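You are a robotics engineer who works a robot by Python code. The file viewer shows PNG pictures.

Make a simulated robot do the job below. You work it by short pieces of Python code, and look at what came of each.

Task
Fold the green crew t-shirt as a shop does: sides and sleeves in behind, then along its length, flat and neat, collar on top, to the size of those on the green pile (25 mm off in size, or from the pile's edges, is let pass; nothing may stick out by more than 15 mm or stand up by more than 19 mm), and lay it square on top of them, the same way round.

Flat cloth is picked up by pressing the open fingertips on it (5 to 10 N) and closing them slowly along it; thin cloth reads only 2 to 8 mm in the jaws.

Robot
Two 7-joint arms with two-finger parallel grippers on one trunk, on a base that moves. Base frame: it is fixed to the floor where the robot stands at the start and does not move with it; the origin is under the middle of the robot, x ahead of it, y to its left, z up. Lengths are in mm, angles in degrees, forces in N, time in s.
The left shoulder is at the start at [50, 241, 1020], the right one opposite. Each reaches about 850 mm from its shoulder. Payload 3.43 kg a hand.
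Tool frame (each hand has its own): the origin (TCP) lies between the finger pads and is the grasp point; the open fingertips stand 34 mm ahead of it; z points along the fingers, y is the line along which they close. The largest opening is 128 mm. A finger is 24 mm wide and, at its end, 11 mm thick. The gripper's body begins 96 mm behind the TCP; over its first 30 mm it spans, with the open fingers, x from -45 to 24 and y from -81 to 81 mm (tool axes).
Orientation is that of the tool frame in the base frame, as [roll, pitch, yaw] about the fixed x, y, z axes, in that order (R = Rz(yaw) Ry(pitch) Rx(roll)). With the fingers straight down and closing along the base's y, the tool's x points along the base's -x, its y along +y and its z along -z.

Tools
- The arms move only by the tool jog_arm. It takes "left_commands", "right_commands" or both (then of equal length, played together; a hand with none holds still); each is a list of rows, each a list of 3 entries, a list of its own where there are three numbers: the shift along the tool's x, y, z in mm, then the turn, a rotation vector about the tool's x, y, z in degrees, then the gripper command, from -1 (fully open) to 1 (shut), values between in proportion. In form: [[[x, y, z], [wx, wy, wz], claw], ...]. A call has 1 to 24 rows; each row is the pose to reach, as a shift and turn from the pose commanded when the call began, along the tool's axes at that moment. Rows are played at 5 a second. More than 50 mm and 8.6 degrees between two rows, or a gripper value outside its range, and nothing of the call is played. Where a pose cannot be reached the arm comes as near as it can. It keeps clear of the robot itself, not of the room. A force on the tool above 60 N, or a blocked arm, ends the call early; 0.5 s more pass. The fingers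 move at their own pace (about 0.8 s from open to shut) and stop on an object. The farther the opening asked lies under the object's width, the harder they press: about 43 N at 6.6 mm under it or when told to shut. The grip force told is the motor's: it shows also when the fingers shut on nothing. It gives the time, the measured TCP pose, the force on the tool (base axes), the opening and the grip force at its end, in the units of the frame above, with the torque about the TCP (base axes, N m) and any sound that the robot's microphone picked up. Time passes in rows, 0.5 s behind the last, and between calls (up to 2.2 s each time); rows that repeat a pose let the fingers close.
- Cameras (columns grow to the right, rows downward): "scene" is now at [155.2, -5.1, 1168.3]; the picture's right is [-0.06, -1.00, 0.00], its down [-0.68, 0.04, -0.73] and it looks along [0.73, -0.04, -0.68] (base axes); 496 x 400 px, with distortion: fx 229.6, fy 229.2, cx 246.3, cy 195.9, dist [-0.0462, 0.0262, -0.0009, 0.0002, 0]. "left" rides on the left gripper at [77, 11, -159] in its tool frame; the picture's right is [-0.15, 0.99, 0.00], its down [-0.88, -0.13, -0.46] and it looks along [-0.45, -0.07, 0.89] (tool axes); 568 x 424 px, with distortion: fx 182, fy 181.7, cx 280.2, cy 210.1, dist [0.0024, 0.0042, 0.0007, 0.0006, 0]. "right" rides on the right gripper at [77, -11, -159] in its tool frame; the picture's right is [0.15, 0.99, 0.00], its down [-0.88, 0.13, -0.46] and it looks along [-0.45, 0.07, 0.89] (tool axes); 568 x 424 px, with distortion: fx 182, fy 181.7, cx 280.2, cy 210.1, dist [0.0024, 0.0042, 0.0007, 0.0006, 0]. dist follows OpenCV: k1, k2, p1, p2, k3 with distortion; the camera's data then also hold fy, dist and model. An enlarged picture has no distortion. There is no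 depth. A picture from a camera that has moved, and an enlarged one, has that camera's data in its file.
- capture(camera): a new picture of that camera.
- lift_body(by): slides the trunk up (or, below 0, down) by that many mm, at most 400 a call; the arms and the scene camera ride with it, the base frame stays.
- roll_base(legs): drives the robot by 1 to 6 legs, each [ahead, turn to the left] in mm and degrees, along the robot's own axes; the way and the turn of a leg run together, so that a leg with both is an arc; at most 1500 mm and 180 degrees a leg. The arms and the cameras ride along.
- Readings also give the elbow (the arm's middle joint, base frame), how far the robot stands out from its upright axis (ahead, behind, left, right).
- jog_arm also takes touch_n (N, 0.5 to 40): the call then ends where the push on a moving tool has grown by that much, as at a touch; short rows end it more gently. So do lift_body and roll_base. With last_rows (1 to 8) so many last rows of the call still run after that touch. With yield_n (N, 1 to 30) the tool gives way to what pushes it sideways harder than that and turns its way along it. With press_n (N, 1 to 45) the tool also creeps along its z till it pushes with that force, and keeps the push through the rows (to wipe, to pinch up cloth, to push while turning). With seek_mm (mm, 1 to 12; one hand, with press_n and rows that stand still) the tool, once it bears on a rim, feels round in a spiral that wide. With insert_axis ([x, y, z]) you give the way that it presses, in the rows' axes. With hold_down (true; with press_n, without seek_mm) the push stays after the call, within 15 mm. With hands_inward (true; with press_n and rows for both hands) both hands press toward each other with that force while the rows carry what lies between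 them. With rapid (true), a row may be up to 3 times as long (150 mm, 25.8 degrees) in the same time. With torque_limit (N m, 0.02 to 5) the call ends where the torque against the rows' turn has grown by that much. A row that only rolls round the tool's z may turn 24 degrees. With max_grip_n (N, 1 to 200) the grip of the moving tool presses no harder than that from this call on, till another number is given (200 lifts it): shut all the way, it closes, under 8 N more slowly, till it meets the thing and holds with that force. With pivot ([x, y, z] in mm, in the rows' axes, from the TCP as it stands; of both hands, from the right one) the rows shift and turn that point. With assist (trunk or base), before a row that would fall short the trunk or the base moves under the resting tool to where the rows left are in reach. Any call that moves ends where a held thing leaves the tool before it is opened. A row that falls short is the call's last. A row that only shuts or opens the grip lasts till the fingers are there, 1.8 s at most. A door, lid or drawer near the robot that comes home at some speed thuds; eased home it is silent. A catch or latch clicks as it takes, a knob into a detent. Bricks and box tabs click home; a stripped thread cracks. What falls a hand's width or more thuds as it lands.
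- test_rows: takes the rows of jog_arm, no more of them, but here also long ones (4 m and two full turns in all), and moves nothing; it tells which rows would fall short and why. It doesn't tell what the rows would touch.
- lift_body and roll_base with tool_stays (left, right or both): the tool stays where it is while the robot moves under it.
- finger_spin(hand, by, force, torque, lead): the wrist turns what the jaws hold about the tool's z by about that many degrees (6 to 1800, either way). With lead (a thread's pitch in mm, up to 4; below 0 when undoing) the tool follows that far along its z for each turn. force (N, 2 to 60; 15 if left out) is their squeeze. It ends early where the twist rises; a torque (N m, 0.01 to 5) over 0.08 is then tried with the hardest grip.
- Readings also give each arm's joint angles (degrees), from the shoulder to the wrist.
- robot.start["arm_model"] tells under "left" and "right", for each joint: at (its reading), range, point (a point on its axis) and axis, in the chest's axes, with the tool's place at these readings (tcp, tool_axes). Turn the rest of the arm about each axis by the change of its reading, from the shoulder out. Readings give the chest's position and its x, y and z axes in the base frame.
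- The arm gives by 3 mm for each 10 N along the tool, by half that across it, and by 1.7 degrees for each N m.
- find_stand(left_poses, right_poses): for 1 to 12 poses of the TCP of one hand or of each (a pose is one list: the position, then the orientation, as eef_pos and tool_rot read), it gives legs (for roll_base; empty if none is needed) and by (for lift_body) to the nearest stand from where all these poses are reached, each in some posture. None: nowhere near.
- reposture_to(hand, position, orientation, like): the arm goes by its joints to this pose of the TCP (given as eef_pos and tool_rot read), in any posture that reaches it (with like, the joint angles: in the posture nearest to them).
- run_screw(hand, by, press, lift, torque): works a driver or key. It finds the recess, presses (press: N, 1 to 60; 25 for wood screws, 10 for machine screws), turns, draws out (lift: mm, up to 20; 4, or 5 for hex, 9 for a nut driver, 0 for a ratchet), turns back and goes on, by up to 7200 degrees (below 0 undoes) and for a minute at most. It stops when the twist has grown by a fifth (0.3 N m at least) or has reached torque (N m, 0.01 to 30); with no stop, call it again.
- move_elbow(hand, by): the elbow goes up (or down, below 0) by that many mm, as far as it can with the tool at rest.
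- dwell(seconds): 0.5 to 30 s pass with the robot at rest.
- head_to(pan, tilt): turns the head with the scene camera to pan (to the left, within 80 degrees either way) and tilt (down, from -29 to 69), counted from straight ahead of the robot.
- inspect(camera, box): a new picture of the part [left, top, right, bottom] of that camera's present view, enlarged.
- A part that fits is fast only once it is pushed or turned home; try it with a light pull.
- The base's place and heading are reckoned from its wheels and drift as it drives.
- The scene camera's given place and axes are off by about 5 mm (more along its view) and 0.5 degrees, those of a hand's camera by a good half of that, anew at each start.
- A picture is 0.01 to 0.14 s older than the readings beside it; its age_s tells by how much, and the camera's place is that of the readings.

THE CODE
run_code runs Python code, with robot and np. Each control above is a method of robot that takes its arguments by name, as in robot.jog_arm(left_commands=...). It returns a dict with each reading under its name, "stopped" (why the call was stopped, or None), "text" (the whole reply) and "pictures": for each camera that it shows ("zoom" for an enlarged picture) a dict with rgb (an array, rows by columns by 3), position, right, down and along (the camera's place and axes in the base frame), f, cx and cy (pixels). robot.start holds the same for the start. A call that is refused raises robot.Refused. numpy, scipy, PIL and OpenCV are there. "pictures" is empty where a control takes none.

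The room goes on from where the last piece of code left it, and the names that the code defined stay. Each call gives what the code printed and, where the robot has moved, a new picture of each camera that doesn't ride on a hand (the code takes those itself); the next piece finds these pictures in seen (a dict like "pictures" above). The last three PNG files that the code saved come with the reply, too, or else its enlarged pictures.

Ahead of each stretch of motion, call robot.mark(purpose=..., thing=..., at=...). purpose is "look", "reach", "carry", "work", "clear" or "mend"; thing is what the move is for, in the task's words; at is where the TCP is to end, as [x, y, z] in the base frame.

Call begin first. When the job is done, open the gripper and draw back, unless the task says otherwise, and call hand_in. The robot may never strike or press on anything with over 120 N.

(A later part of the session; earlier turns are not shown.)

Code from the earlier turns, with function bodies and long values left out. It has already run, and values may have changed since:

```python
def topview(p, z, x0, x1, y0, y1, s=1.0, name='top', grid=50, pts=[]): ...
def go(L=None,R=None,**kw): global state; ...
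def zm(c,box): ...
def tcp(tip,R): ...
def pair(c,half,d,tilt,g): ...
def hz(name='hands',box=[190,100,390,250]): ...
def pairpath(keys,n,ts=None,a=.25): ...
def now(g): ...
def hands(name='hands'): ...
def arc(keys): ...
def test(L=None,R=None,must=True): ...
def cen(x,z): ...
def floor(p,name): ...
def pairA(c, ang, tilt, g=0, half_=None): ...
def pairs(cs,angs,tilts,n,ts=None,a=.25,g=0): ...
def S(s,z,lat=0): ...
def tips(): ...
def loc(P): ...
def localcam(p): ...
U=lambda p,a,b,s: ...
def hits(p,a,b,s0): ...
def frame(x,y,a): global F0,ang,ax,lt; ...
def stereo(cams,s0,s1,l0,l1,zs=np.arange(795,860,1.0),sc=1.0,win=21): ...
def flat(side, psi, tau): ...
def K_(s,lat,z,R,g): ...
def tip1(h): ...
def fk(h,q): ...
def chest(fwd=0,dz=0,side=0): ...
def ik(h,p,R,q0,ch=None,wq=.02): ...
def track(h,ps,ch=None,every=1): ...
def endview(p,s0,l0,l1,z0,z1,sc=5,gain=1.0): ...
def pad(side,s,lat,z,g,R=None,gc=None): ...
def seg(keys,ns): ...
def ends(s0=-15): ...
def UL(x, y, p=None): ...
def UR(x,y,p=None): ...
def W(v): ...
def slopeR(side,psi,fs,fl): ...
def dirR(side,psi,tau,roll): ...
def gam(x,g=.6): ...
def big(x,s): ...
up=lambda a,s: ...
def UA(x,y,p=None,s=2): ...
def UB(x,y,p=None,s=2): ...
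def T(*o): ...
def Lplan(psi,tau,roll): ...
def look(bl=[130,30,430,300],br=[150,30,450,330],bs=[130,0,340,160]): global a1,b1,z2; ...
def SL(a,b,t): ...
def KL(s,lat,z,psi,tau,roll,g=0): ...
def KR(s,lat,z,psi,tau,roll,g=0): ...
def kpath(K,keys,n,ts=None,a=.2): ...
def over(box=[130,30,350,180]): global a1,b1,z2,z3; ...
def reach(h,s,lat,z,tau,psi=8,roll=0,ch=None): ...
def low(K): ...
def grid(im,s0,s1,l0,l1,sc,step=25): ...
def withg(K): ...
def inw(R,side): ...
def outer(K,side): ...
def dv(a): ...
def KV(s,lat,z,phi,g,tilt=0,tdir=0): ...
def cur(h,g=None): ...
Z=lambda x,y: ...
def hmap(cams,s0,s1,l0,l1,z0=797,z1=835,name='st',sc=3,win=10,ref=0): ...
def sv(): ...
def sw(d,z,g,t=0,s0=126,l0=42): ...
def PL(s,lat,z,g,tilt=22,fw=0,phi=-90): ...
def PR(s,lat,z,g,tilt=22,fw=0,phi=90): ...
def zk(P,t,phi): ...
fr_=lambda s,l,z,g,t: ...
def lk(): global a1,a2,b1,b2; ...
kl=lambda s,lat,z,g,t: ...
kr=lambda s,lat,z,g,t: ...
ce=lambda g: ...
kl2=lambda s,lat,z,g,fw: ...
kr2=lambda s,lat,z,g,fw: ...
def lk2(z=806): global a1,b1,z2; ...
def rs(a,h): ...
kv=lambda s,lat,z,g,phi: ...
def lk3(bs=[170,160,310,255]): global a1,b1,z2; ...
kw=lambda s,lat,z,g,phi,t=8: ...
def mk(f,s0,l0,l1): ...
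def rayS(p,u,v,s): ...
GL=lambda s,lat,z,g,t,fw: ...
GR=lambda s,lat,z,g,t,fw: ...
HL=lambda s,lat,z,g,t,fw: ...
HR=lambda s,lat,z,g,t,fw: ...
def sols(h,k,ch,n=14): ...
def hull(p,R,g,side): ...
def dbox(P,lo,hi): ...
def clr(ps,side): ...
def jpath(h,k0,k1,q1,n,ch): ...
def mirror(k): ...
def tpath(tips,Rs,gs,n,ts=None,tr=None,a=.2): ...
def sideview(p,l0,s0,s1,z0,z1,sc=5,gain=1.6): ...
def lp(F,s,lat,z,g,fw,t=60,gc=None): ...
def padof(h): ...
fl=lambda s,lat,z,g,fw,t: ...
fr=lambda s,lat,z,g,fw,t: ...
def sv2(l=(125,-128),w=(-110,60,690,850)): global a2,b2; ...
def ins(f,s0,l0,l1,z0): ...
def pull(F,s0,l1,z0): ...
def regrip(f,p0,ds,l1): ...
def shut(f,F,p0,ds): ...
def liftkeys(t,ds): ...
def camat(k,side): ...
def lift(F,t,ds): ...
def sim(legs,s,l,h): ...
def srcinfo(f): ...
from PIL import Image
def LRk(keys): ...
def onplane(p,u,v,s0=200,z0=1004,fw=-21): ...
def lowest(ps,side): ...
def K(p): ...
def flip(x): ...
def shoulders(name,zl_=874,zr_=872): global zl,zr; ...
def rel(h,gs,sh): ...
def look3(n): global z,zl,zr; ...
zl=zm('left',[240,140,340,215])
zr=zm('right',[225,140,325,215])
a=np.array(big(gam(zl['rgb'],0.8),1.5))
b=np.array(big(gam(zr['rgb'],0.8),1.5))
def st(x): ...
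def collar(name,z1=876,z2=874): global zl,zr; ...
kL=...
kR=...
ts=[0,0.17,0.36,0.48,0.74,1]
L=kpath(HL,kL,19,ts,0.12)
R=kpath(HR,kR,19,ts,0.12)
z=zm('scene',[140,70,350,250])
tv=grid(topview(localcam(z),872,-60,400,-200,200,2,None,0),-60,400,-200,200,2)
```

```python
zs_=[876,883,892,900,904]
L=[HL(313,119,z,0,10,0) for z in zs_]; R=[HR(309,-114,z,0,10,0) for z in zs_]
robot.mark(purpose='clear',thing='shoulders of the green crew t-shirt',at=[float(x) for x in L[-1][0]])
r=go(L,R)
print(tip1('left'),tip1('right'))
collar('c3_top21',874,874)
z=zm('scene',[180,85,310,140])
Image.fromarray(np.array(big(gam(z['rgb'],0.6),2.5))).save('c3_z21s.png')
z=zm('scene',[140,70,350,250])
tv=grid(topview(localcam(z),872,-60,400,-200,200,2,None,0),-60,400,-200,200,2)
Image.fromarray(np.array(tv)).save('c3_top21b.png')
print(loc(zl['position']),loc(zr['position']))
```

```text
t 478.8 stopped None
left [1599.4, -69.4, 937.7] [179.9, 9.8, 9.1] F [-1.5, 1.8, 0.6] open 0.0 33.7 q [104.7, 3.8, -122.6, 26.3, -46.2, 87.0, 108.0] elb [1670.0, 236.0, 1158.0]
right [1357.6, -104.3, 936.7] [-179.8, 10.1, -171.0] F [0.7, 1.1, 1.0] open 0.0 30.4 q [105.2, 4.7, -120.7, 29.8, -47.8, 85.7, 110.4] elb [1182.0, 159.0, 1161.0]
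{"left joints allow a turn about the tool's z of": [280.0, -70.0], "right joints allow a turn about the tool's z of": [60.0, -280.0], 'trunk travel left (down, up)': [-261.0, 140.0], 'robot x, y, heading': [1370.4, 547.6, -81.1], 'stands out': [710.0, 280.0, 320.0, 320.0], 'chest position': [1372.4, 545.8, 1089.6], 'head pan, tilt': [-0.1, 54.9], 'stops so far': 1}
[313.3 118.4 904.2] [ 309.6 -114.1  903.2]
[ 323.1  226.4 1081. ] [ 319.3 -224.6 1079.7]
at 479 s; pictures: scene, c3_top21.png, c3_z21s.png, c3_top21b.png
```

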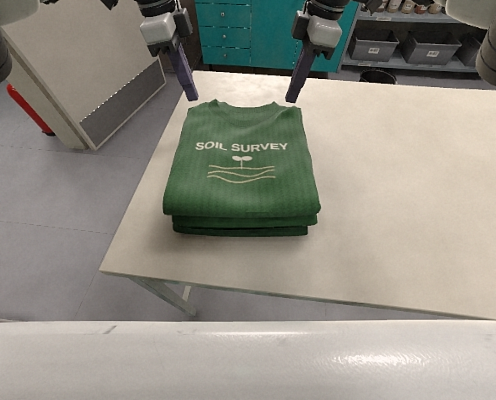

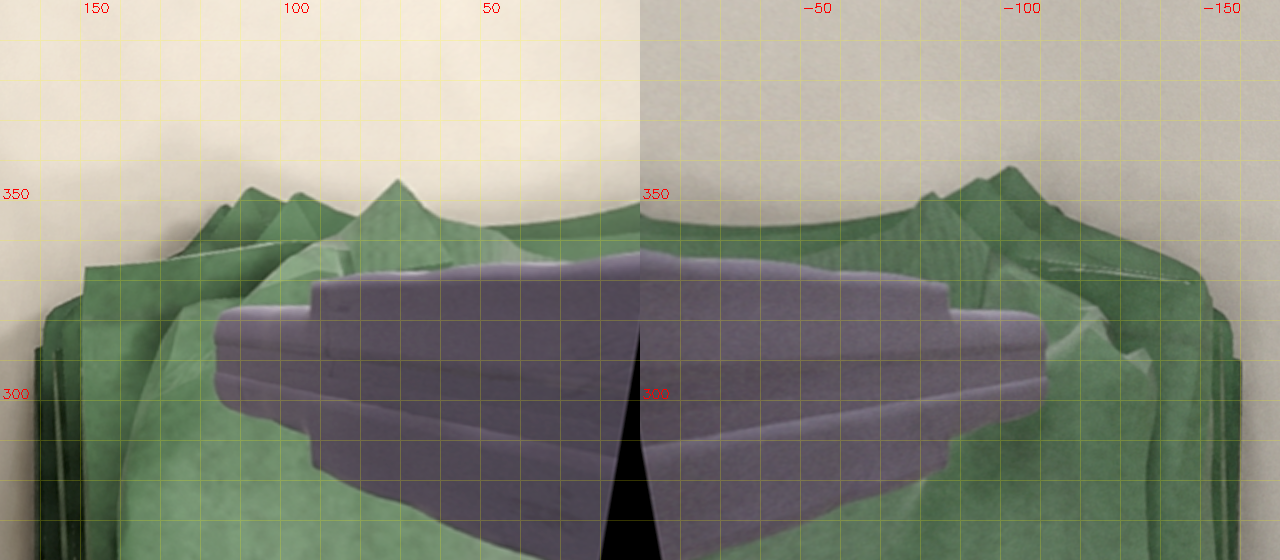

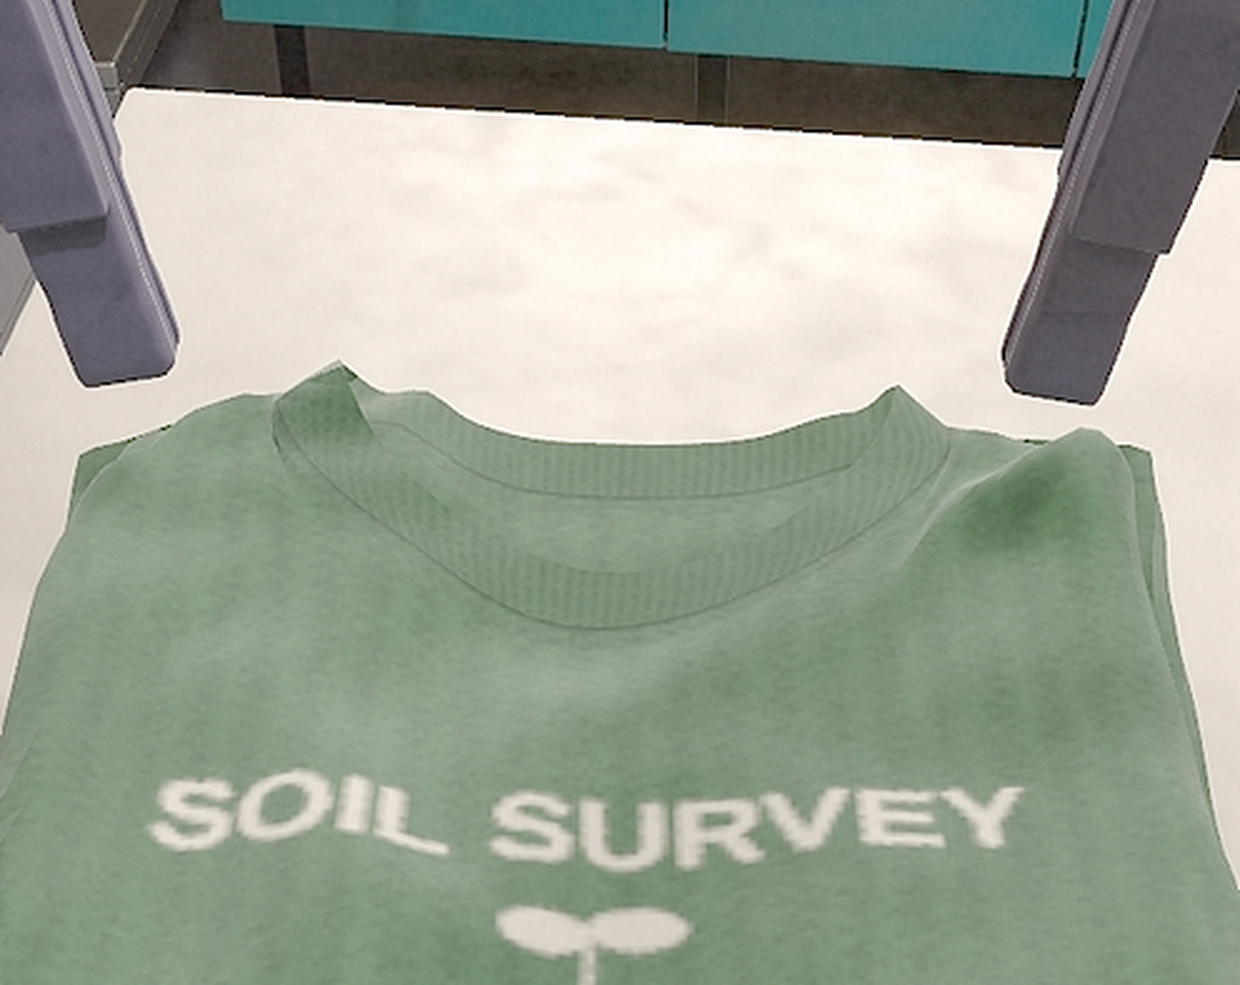

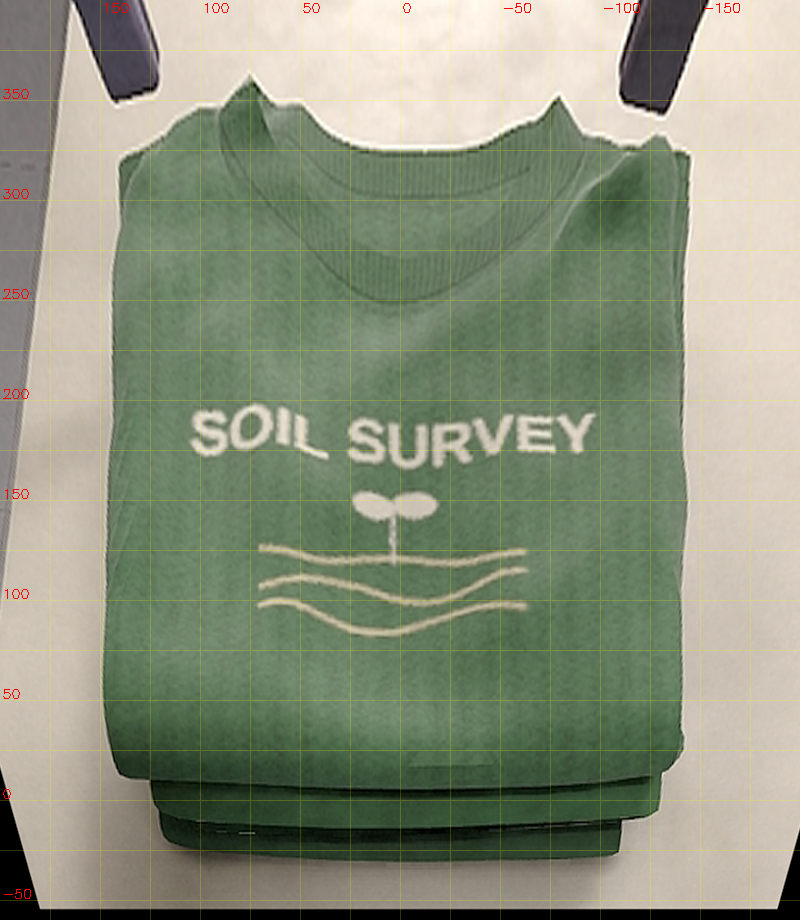

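```python
ks=[(0.3,901,12),(0.7,895,24),(1,888,None),(1,881,None),(1,875,None),(1,871.5,None),(1,870.5,None)]
L=[HL(313.3+4.7*f,118.4+0.6*f,z,(g*26/35 if g else 26),10,2*f) for f,z,g in ks]
R=[HR(309.6+4*f,-114.1-12.5*f,z+0.7,(g if g else 35),10,1*f) for f,z,g in ks]
L[0]=HL(314.7,118.6,901,14,10,0.6); L[1]=HL(316.6,118.8,895,26,10,1.4)
R[0]=HR(310.8,-118,902,20,10,0.3); R[1]=HR(312.4,-123,897,35,10,0.7)
test(L,R)
robot.mark(purpose='mend',thing='shoulder corners of the green crew t-shirt',at=[float(x) for x in L[-1][0]])
r=go(L,R)
print(tip1('left'),tip1('right'))
collar('c3_top22',872,872)
zl=zm('left',[235,130,345,215]); zr=zm('right',[220,130,330,215])
a=np.array(big(gam(zl['rgb'],0.8),1.5)); b=np.array(big(gam(zr['rgb'],0.8),1.5))
Image.fromarray(np.hstack([st(a)[::-1,::-1],st(b)[::-1,::-1]])).save('c3_z22.png')
```

```text
every row is in reach
t 480.6 stopped None
left [1600.6, -72.5, 903.8] [178.3, 9.7, 8.8] F [-1.4, 1.0, 2.6] open 26.0 0.1 q [103.3, 6.5, -123.2, 32.8, -47.6, 80.2, 109.7] elb [1684.0, 237.0, 1150.0]
right [1345.7, -109.6, 905.2] [-178.8, 9.7, -170.8] F [-0.4, 1.0, 1.5] open 35.0 0.0 q [103.5, 7.5, -121.4, 34.4, -49.4, 80.8, 110.7] elb [1167.0, 155.0, 1152.0]
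{"left joints allow a turn about the tool's z of": [280.0, -60.0], "right joints allow a turn about the tool's z of": [60.0, -280.0], 'trunk travel left (down, up)': [-261.0, 140.0], 'robot x, y, heading': [1370.4, 547.6, -81.1], 'stands out': [710.0, 280.0, 330.0, 340.0], 'chest position': [1372.4, 545.9, 1089.7], 'head pan, tilt': [-0.1, 54.9], 'stops so far': 1}
[317.5 119.1 870.3] [ 313.5 -127.   871.7]
at 481 s; pictures: scene, c3_top22.png, c3_z22.png
```

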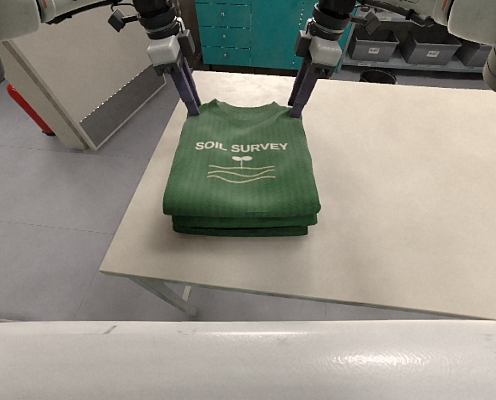

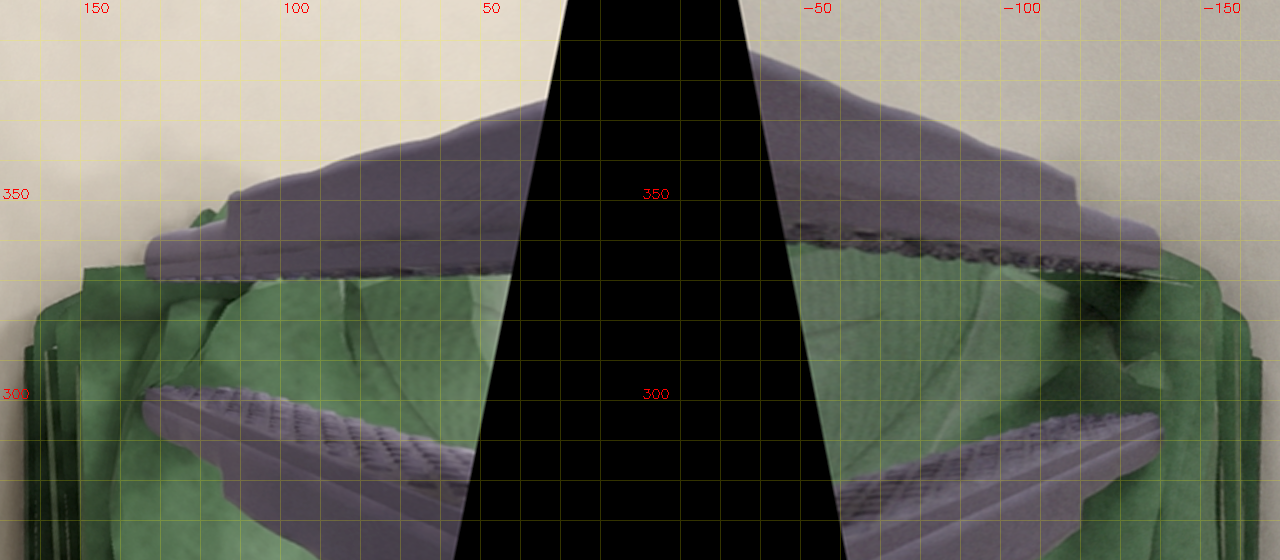

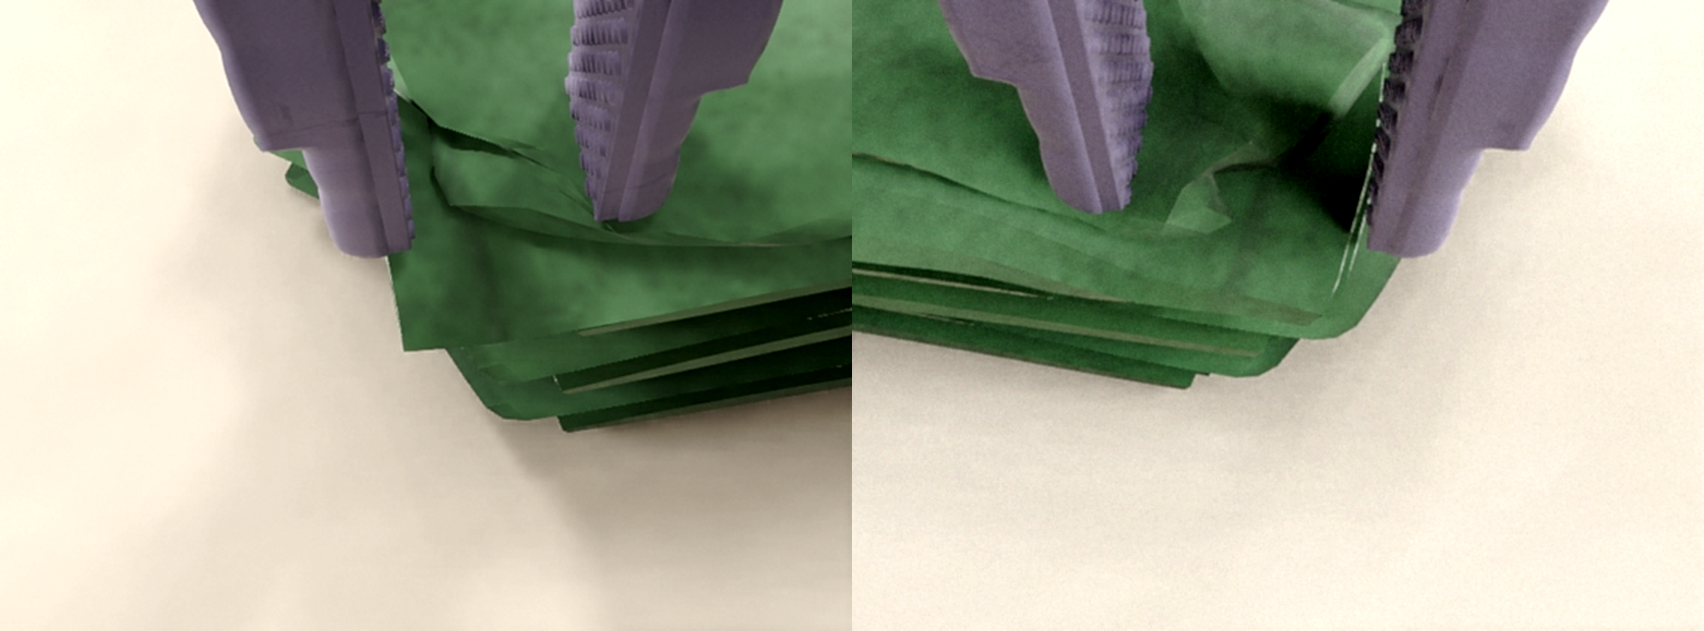

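```python
gl=[26,26,21,16.5,12,7.5,3,0,0,0]; gr=[35,35,29,23,17,11,5,0,0,0]
def shifts(gs,gend):
    g0=gs[0]; lag=[g0]+gs[:-1]
    return [-(g0-max(g,gend))/2 for g in lag]
sl=shifts(gl,4); sr=shifts(gr,4)
zl_=[869.3]+[868.6]*9; zr_=[870.8]+[870.2]*9
L=[HL(317.5+d,119.1,z,g,10,2) for d,z,g in zip(sl,zl_,gl)]; R=[HR(313.5+d,-127,z,g,10,1) for d,z,g in zip(sr,zr_,gr)]
r=go(L,R)
print(tip1('left'),tip1('right'))
collar('c3_top23',872,872)
zl=zm('left',[225,125,355,220]); zr=zm('right',[210,125,340,220])
a=np.array(big(gam(zl['rgb'],0.8),1.5)); b=np.array(big(gam(zr['rgb'],0.8),1.5))
Image.fromarray(np.hstack([st(a)[::-1,::-1],st(b)[::-1,::-1]])).save('c3_z23.png')
z=zm('scene',[180,85,310,140])
Image.fromarray(np.array(big(gam(z['rgb'],0.6),2.5))).save('c3_z23s.png')
```

```text
t 483.3 stopped None
left [1599.3, -62.1, 902.5] [177.9, 10.3, 8.8] F [-0.9, -0.4, 4.6] open 2.0 30.9 q [105.7, 10.4, -123.4, 42.0, -48.2, 76.4, 113.1] elb [1705.0, 245.0, 1162.0]
right [1343.0, -95.1, 904.8] [-178.9, 10.1, -170.4] F [0.3, -0.4, 2.8] open 3.4 4.6 q [105.9, 11.7, -121.6, 44.1, -49.9, 77.7, 114.1] elb [1144.0, 157.0, 1164.0]
{"left joints allow a turn about the tool's z of": [290.0, -60.0], "right joints allow a turn about the tool's z of": [60.0, -290.0], 'trunk travel left (down, up)': [-261.0, 140.0], 'robot x, y, heading': [1370.4, 547.6, -81.1], 'stands out': [700.0, 280.0, 350.0, 360.0], 'chest position': [1372.3, 546.0, 1089.7], 'head pan, tilt': [-0.1, 54.9], 'stops so far': 1}
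[307.2 119.2 869.1] [ 298.7 -127.1  871.3]
at 484 s; pictures: scene, c3_top23.png, c3_z23.png, c3_z23s.png
```

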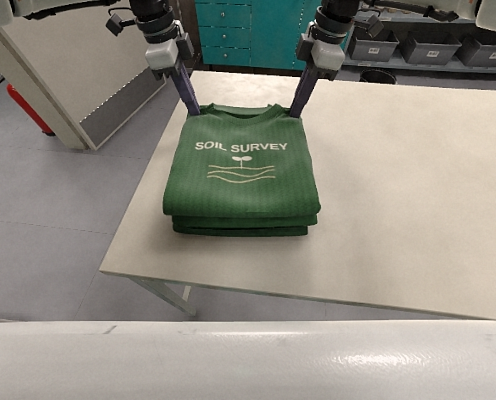

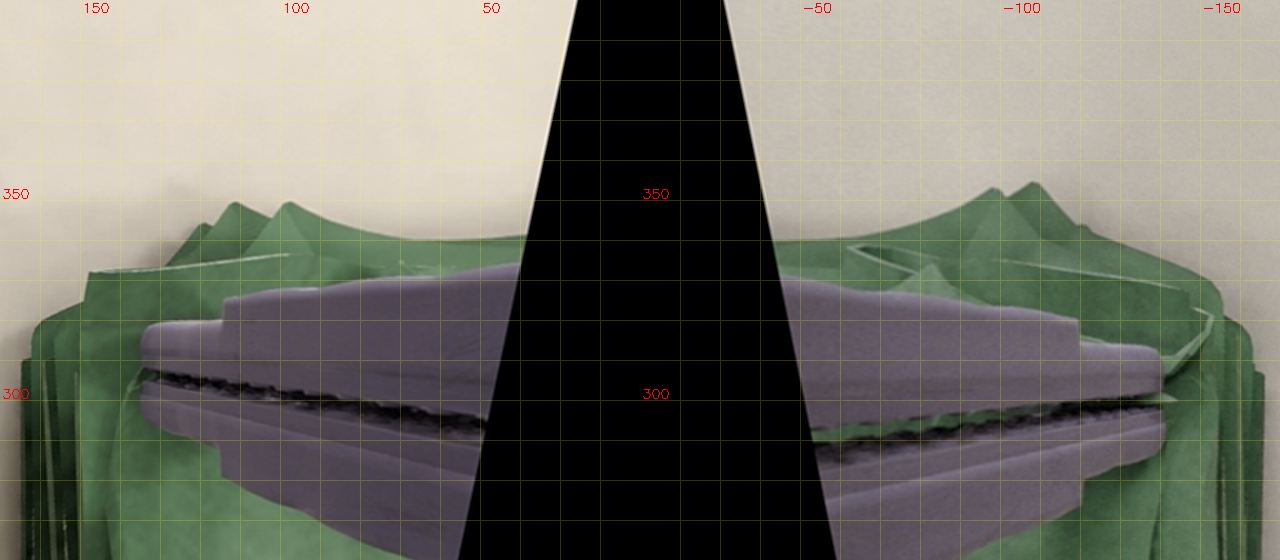

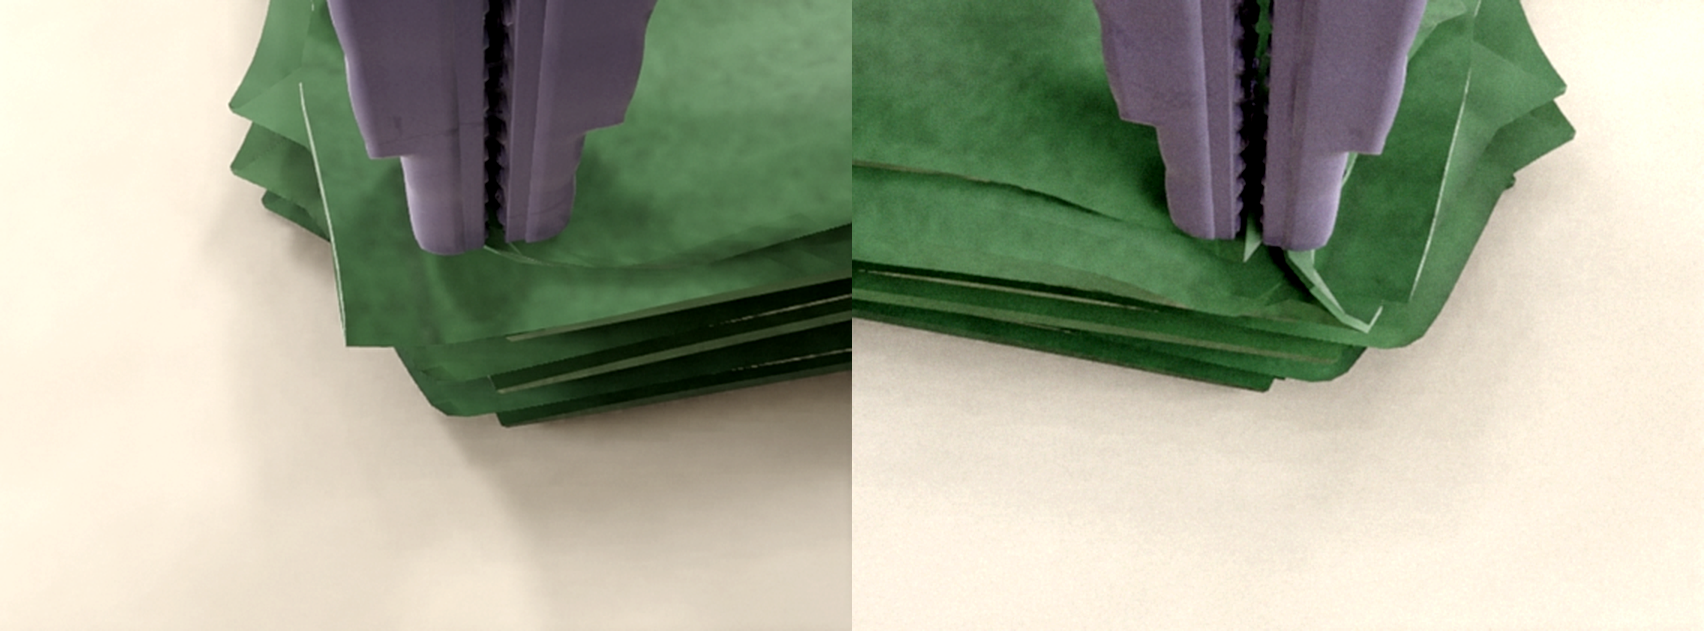

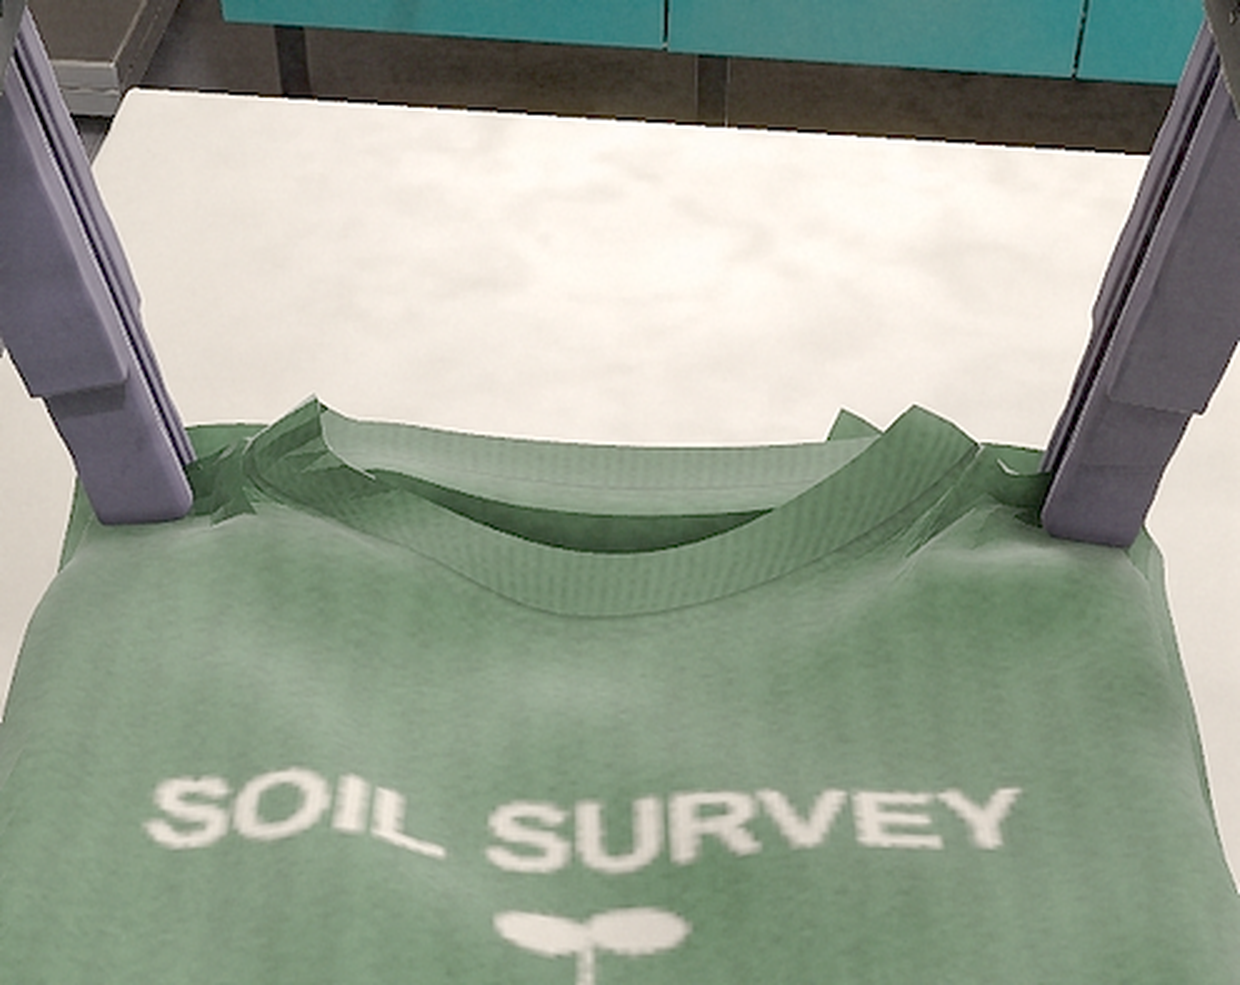

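```python
ks=[(0,872.5),(0.1,877),(0.35,880),(0.65,881),(0.9,881),(1,881)]
L=[HL(307.2+7*f,119.2+17*f,z,0,10,2) for f,z in ks]; R=[HR(298.7+11*f,-127.1-5*f,z+1.5,0,10,1) for f,z in ks]
test(L,R)
robot.mark(purpose='mend',thing='shoulder corners of the green crew t-shirt, drawn over the hem corners',at=[float(x) for x in L[-1][0]])
r=go(L,R)
print(tip1('left'),tip1('right'))
def look4(n):
    global zl,zr,z
    zl=zm('left',[205,115,375,235]); zr=zm('right',[190,115,360,235])
    a=np.array(big(gam(zl['rgb'],0.8),1.5)); b=np.array(big(gam(zr['rgb'],0.8),1.5))
    Image.fromarray(np.hstack([st(a)[::-1,::-1],st(b)[::-1,::-1]])).save('c3_z%d.png'%n)
    z=zm('scene',[180,85,310,140])
    Image.fromarray(np.array(big(gam(z['rgb'],0.6),2.5))).save('c3_z%ds.png'%n)
    z=zm('scene',[140,70,350,250])
    tv=grid(topview(localcam(z),872,-60,400,-200,200,2,None,0),-60,400,-200,200,2)
    Image.fromarray(np.array(tv)).save('c3_top%db.png'%n)
look4(24)
```

```text
every row is in reach
t 486.1 stopped None
left [1616.6, -66.1, 913.5] [178.0, 9.9, 8.8] F [-3.3, 2.4, 2.2] open 2.0 31.3 q [105.5, 10.2, -123.0, 37.7, -48.1, 79.5, 110.2] elb [1704.0, 245.0, 1162.0]
right [1340.6, -105.9, 914.4] [-179.5, 10.3, -171.0] F [1.3, 1.3, -1.0] open 2.4 42.9 q [104.6, 9.0, -120.8, 36.0, -49.2, 81.7, 111.0] elb [1159.0, 156.0, 1157.0]
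{"left joints allow a turn about the tool's z of": [280.0, -60.0], "right joints allow a turn about the tool's z of": [60.0, -280.0], 'trunk travel left (down, up)': [-261.0, 140.0], 'robot x, y, heading': [1370.4, 547.6, -81.1], 'stands out': [700.0, 280.0, 350.0, 340.0], 'chest position': [1372.4, 545.8, 1089.6], 'head pan, tilt': [-0.1, 54.9], 'stops so far': 1}
[313.9 135.8 880. ] [ 308.7 -131.1  880.9]
at 487 s; pictures: scene, c3_z24.png, c3_z24s.png, c3_top24b.png
```

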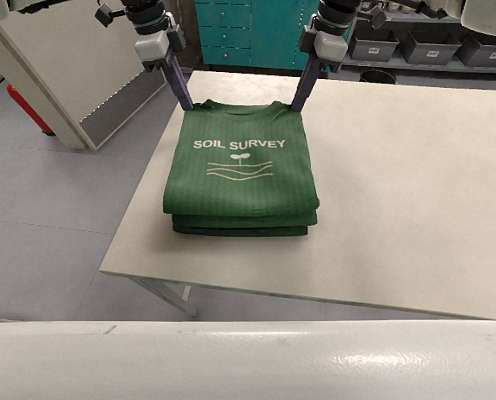

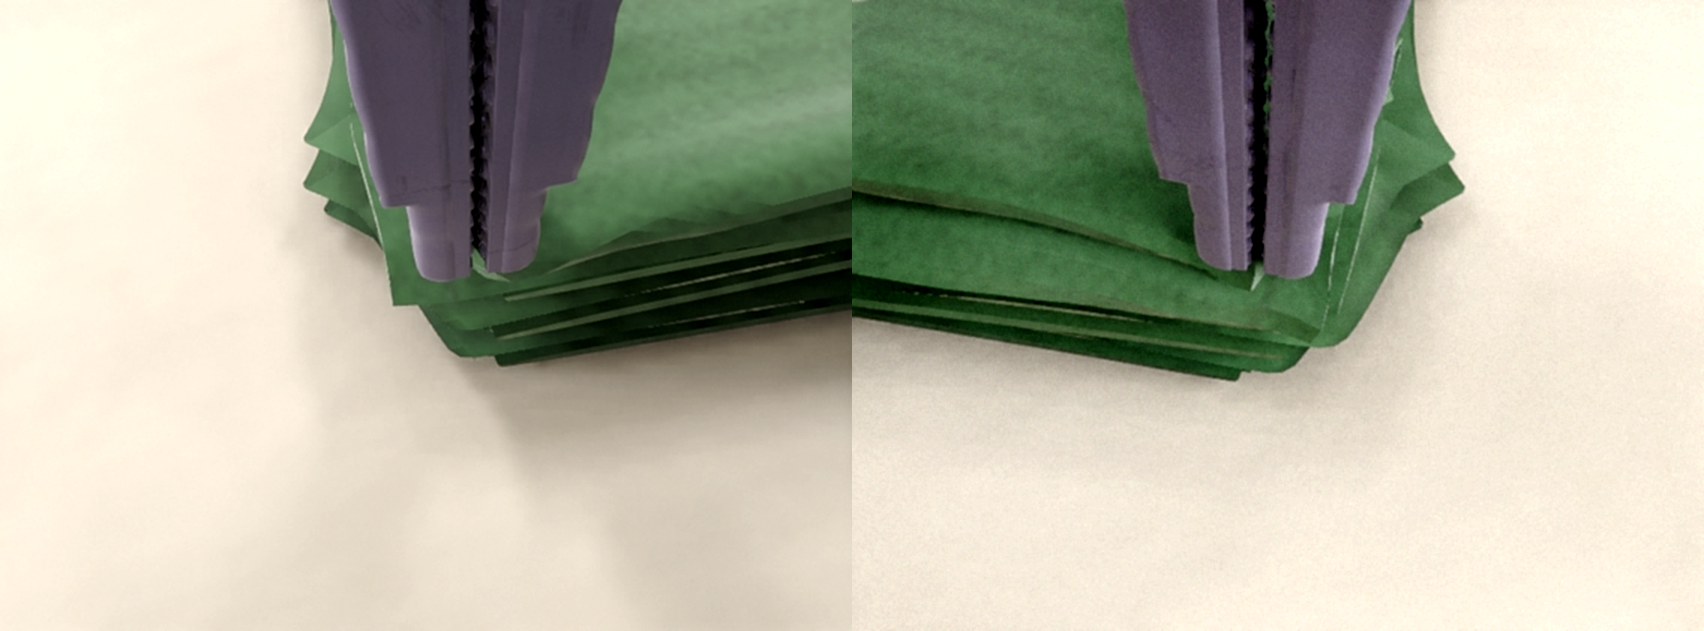

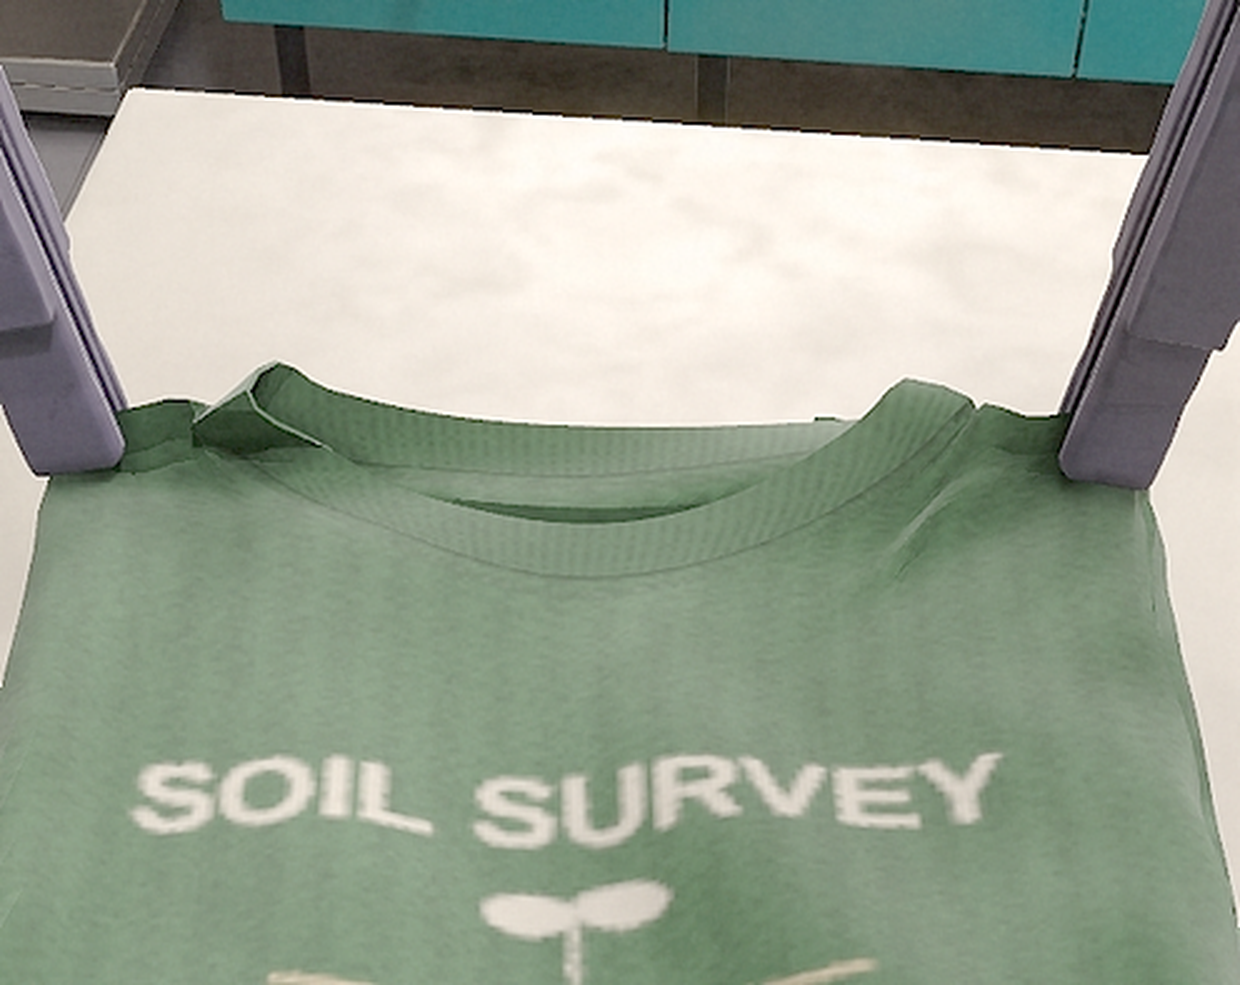

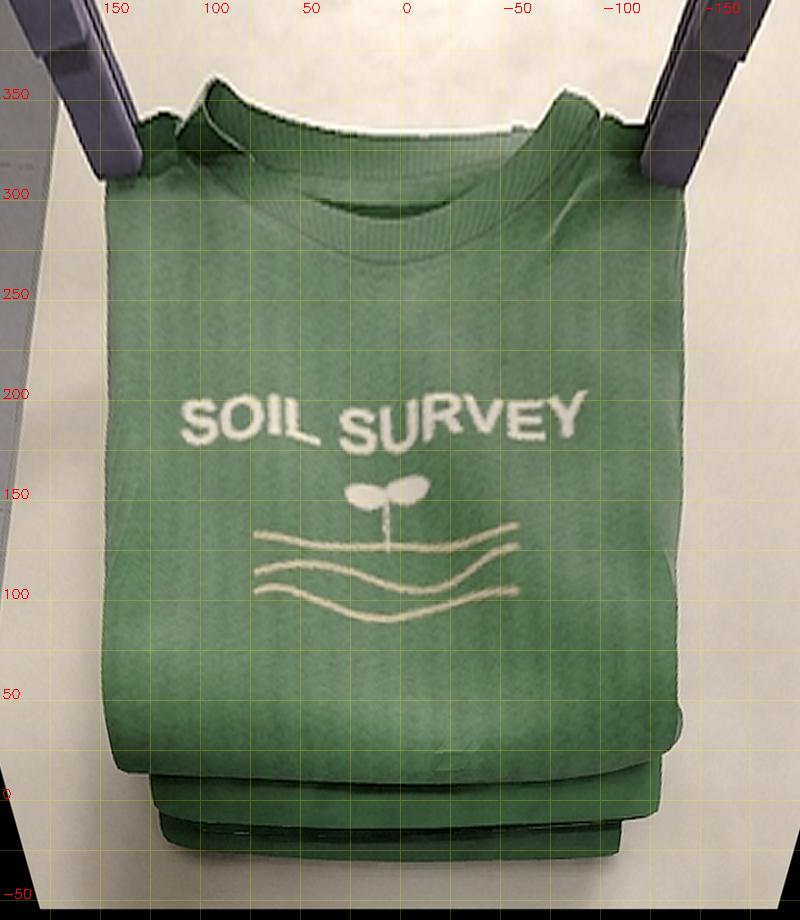

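```python
ks=[(0.5,12,-1,0),(4,20,-2.5,0.5),(10,24,-3,2),(17,24,-3,4),(24,24,-3,6),(28,24,-1,7.5),(30,24,6,8),(30,24,15,8),(29,24,22,8),(28,24,25,8)]
L=[HL(314+d,135.5,880+dz,g,10,2+f) for d,g,dz,f in ks]; R=[HR(308.7+d,-131,880.5+dz,g,10,1+f) for d,g,dz,f in ks]
test(L,R)
robot.mark(purpose='clear',thing='shoulder corners of the green crew t-shirt',at=[float(x) for x in L[-1][0]])
r=go(L,R)
print(tip1('left'),tip1('right'))
collar('c3_top25',872,872)
z=zm('scene',[180,85,310,140])
Image.fromarray(np.array(big(gam(z['rgb'],0.6),2.5))).save('c3_z25s.png')
z=zm('scene',[140,70,350,250])
tv=grid(topview(localcam(z),872,-60,400,-200,200,2,None,0),-60,400,-200,200,2)
Image.fromarray(np.array(tv)).save('c3_top25b.png')
print(loc(zl['position']),loc(zr['position']))
```

```text
every row is in reach
t 488.9 stopped None
left [1620.1, -89.0, 938.1] [169.9, 9.8, 7.3] F [-0.5, 0.9, 1.1] open 24.5 0.1 q [109.4, 11.5, -125.2, 42.1, -48.6, 72.1, 110.9] elb [1710.0, 252.0, 1181.0]
right [1344.3, -129.2, 939.0] [-170.8, 9.4, -169.2] F [-0.8, 0.3, -0.5] open 24.5 0.0 q [108.9, 10.4, -123.4, 41.3, -50.3, 73.8, 112.2] elb [1150.0, 161.0, 1179.0]
{"left joints allow a turn about the tool's z of": [280.0, -60.0], "right joints allow a turn about the tool's z of": [60.0, -290.0], 'trunk travel left (down, up)': [-261.0, 140.0], 'robot x, y, heading': [1370.4, 547.6, -81.1], 'stands out': [710.0, 280.0, 360.0, 350.0], 'chest position': [1372.4, 545.8, 1090.1], 'head pan, tilt': [-0.1, 54.9], 'stops so far': 1}
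[341.7 135.6 905.1] [ 337.2 -131.5  905.9]
[ 321.4  244.2 1080.9] [ 319.9 -240.  1083. ]
at 489 s; pictures: scene, c3_top25.png, c3_z25s.png, c3_top25b.png
```

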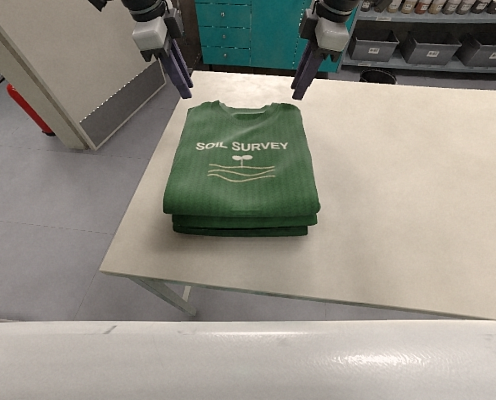

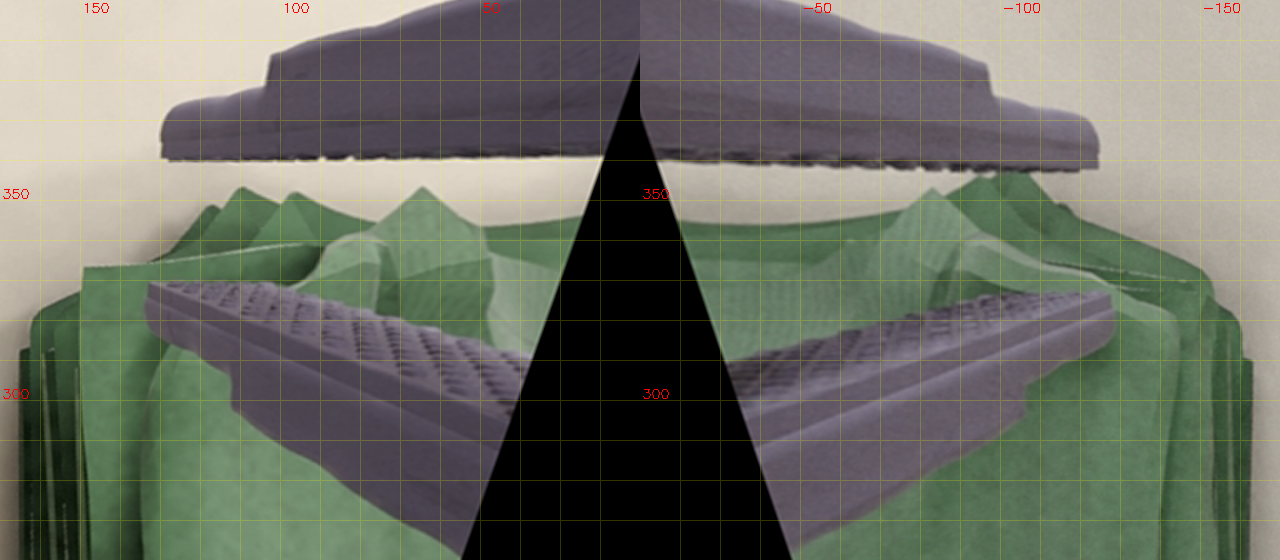

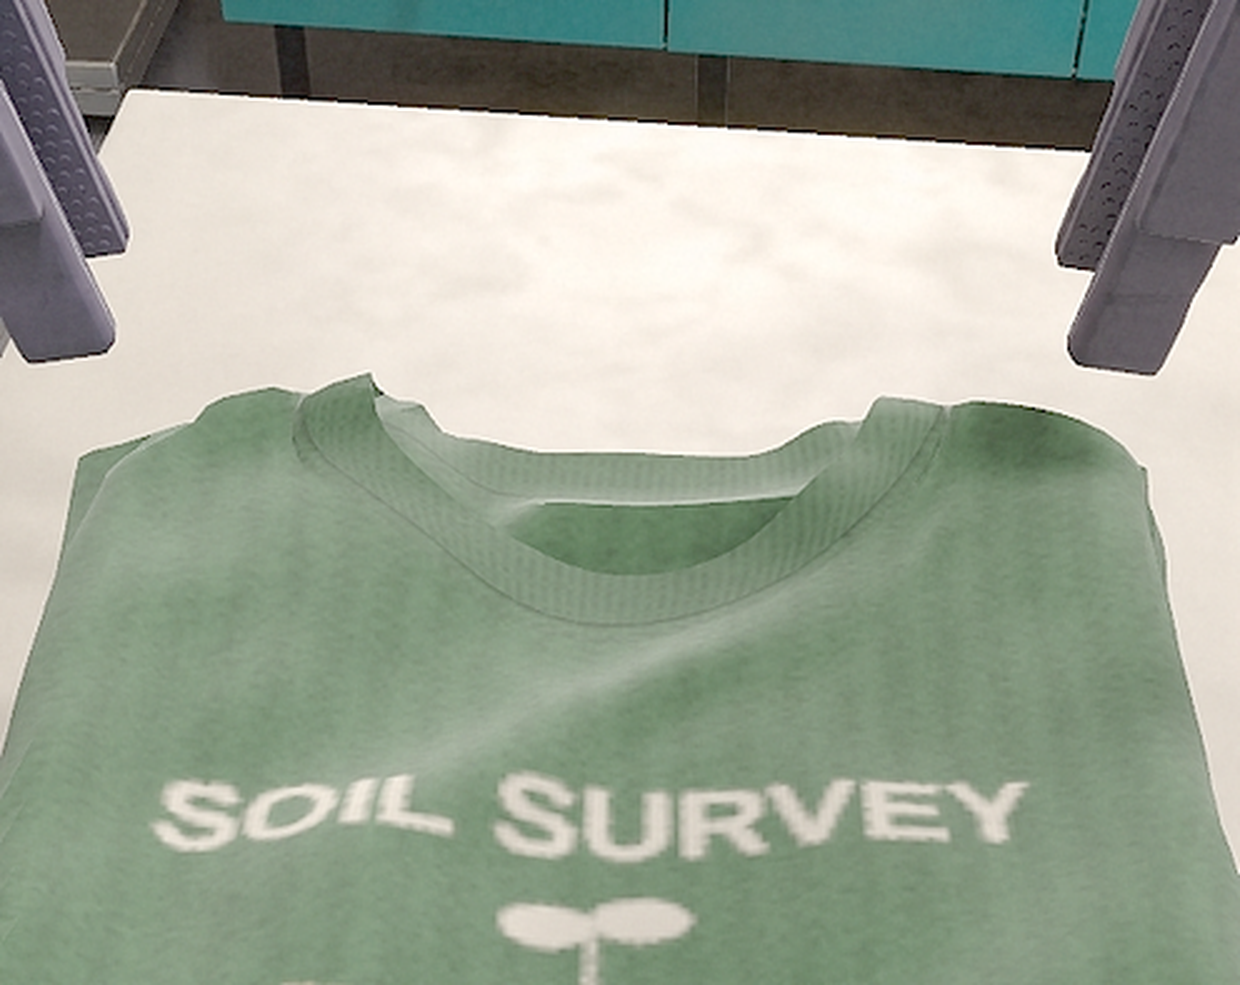

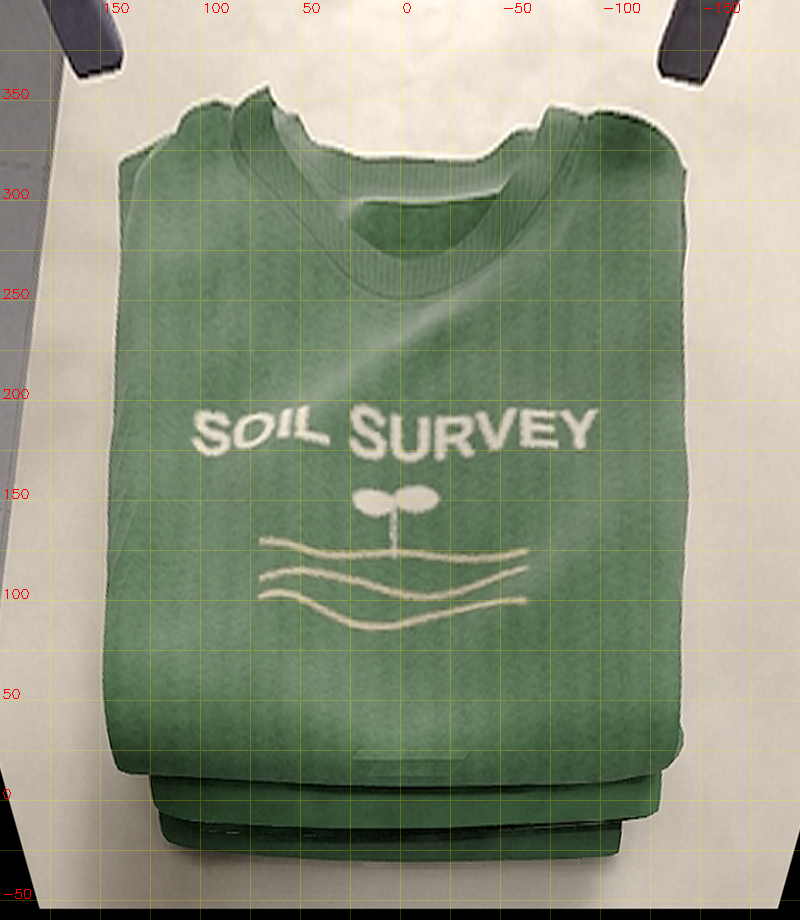

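```python
kL=[(341.7,135.6,905,24,10,8),(331,88,908,5,12.5,7.5),(317,38,900,0,15,7),(315,29,888,0,15,7)]
kR=[(337.2,-131.5,906,24,10,8),(329,-90,908,5,12.5,7.5),(317,-47,900,0,15,7),(315,-39,888,0,15,7)]
ts=[0,0.38,0.8,1]
L=kpath(HL,kL,9,ts,0.25); R=kpath(HR,kR,9,ts,0.25)
test(L+[HL(330,38,862,0,15,7)],R+[HR(330,-30,862,0,15,7)])
robot.mark(purpose='mend',thing='back neck band of the green crew t-shirt',at=[float(x) for x in HL(315,29,863,0,15,7)[0]])
r=go(L,R)
print(tip1('left'),tip1('right'))
zl=zm('left',[170,60,400,240]); zr=zm('right',[165,60,395,240])
a=grid(topview(localcam(zl),868,240,380,-10,160,4,None,0),240,380,-10,160,4,10)
b=grid(topview(localcam(zr),868,240,380,-160,10,4,None,0),240,380,-160,10,4,10)
Image.fromarray(np.hstack([np.array(a),np.array(b)])).save('c3_top26.png')
z=zm('scene',[180,85,310,140])
Image.fromarray(np.array(big(gam(z['rgb'],0.6),2.5))).save('c3_z26s.png')
print(loc(zl['position']),loc(zr['position']))
```

```text
every row is in reach
t 491.1 stopped None
left [1513.9, -81.2, 920.1] [172.4, 14.7, 7.3] F [-0.3, 2.1, 2.0] open 0.0 33.3 q [107.1, 4.0, -121.9, 43.0, -46.6, 69.3, 119.1] elb [1670.0, 239.0, 1171.0]
right [1429.2, -93.9, 920.5] [-172.5, 15.2, -169.1] F [-1.0, 0.4, -0.2] open 0.0 33.7 q [106.7, 5.4, -120.1, 44.2, -48.3, 69.5, 119.3] elb [1178.0, 160.0, 1170.0]
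{"left joints allow a turn about the tool's z of": [290.0, -60.0], "right joints allow a turn about the tool's z of": [60.0, -290.0], 'trunk travel left (down, up)': [-261.0, 140.0], 'robot x, y, heading': [1370.4, 547.6, -81.1], 'stands out': [690.0, 280.0, 320.0, 330.0], 'chest position': [1372.4, 545.8, 1090.1], 'head pan, tilt': [-0.1, 54.9], 'stops so far': 1}
[315.6  29.2 887.5] [314.7 -38.8 888. ]
[ 304.   152.3 1054.3] [ 303.7 -164.8 1054. ]
at 491 s; pictures: scene, c3_top26.png, c3_z26s.png
```

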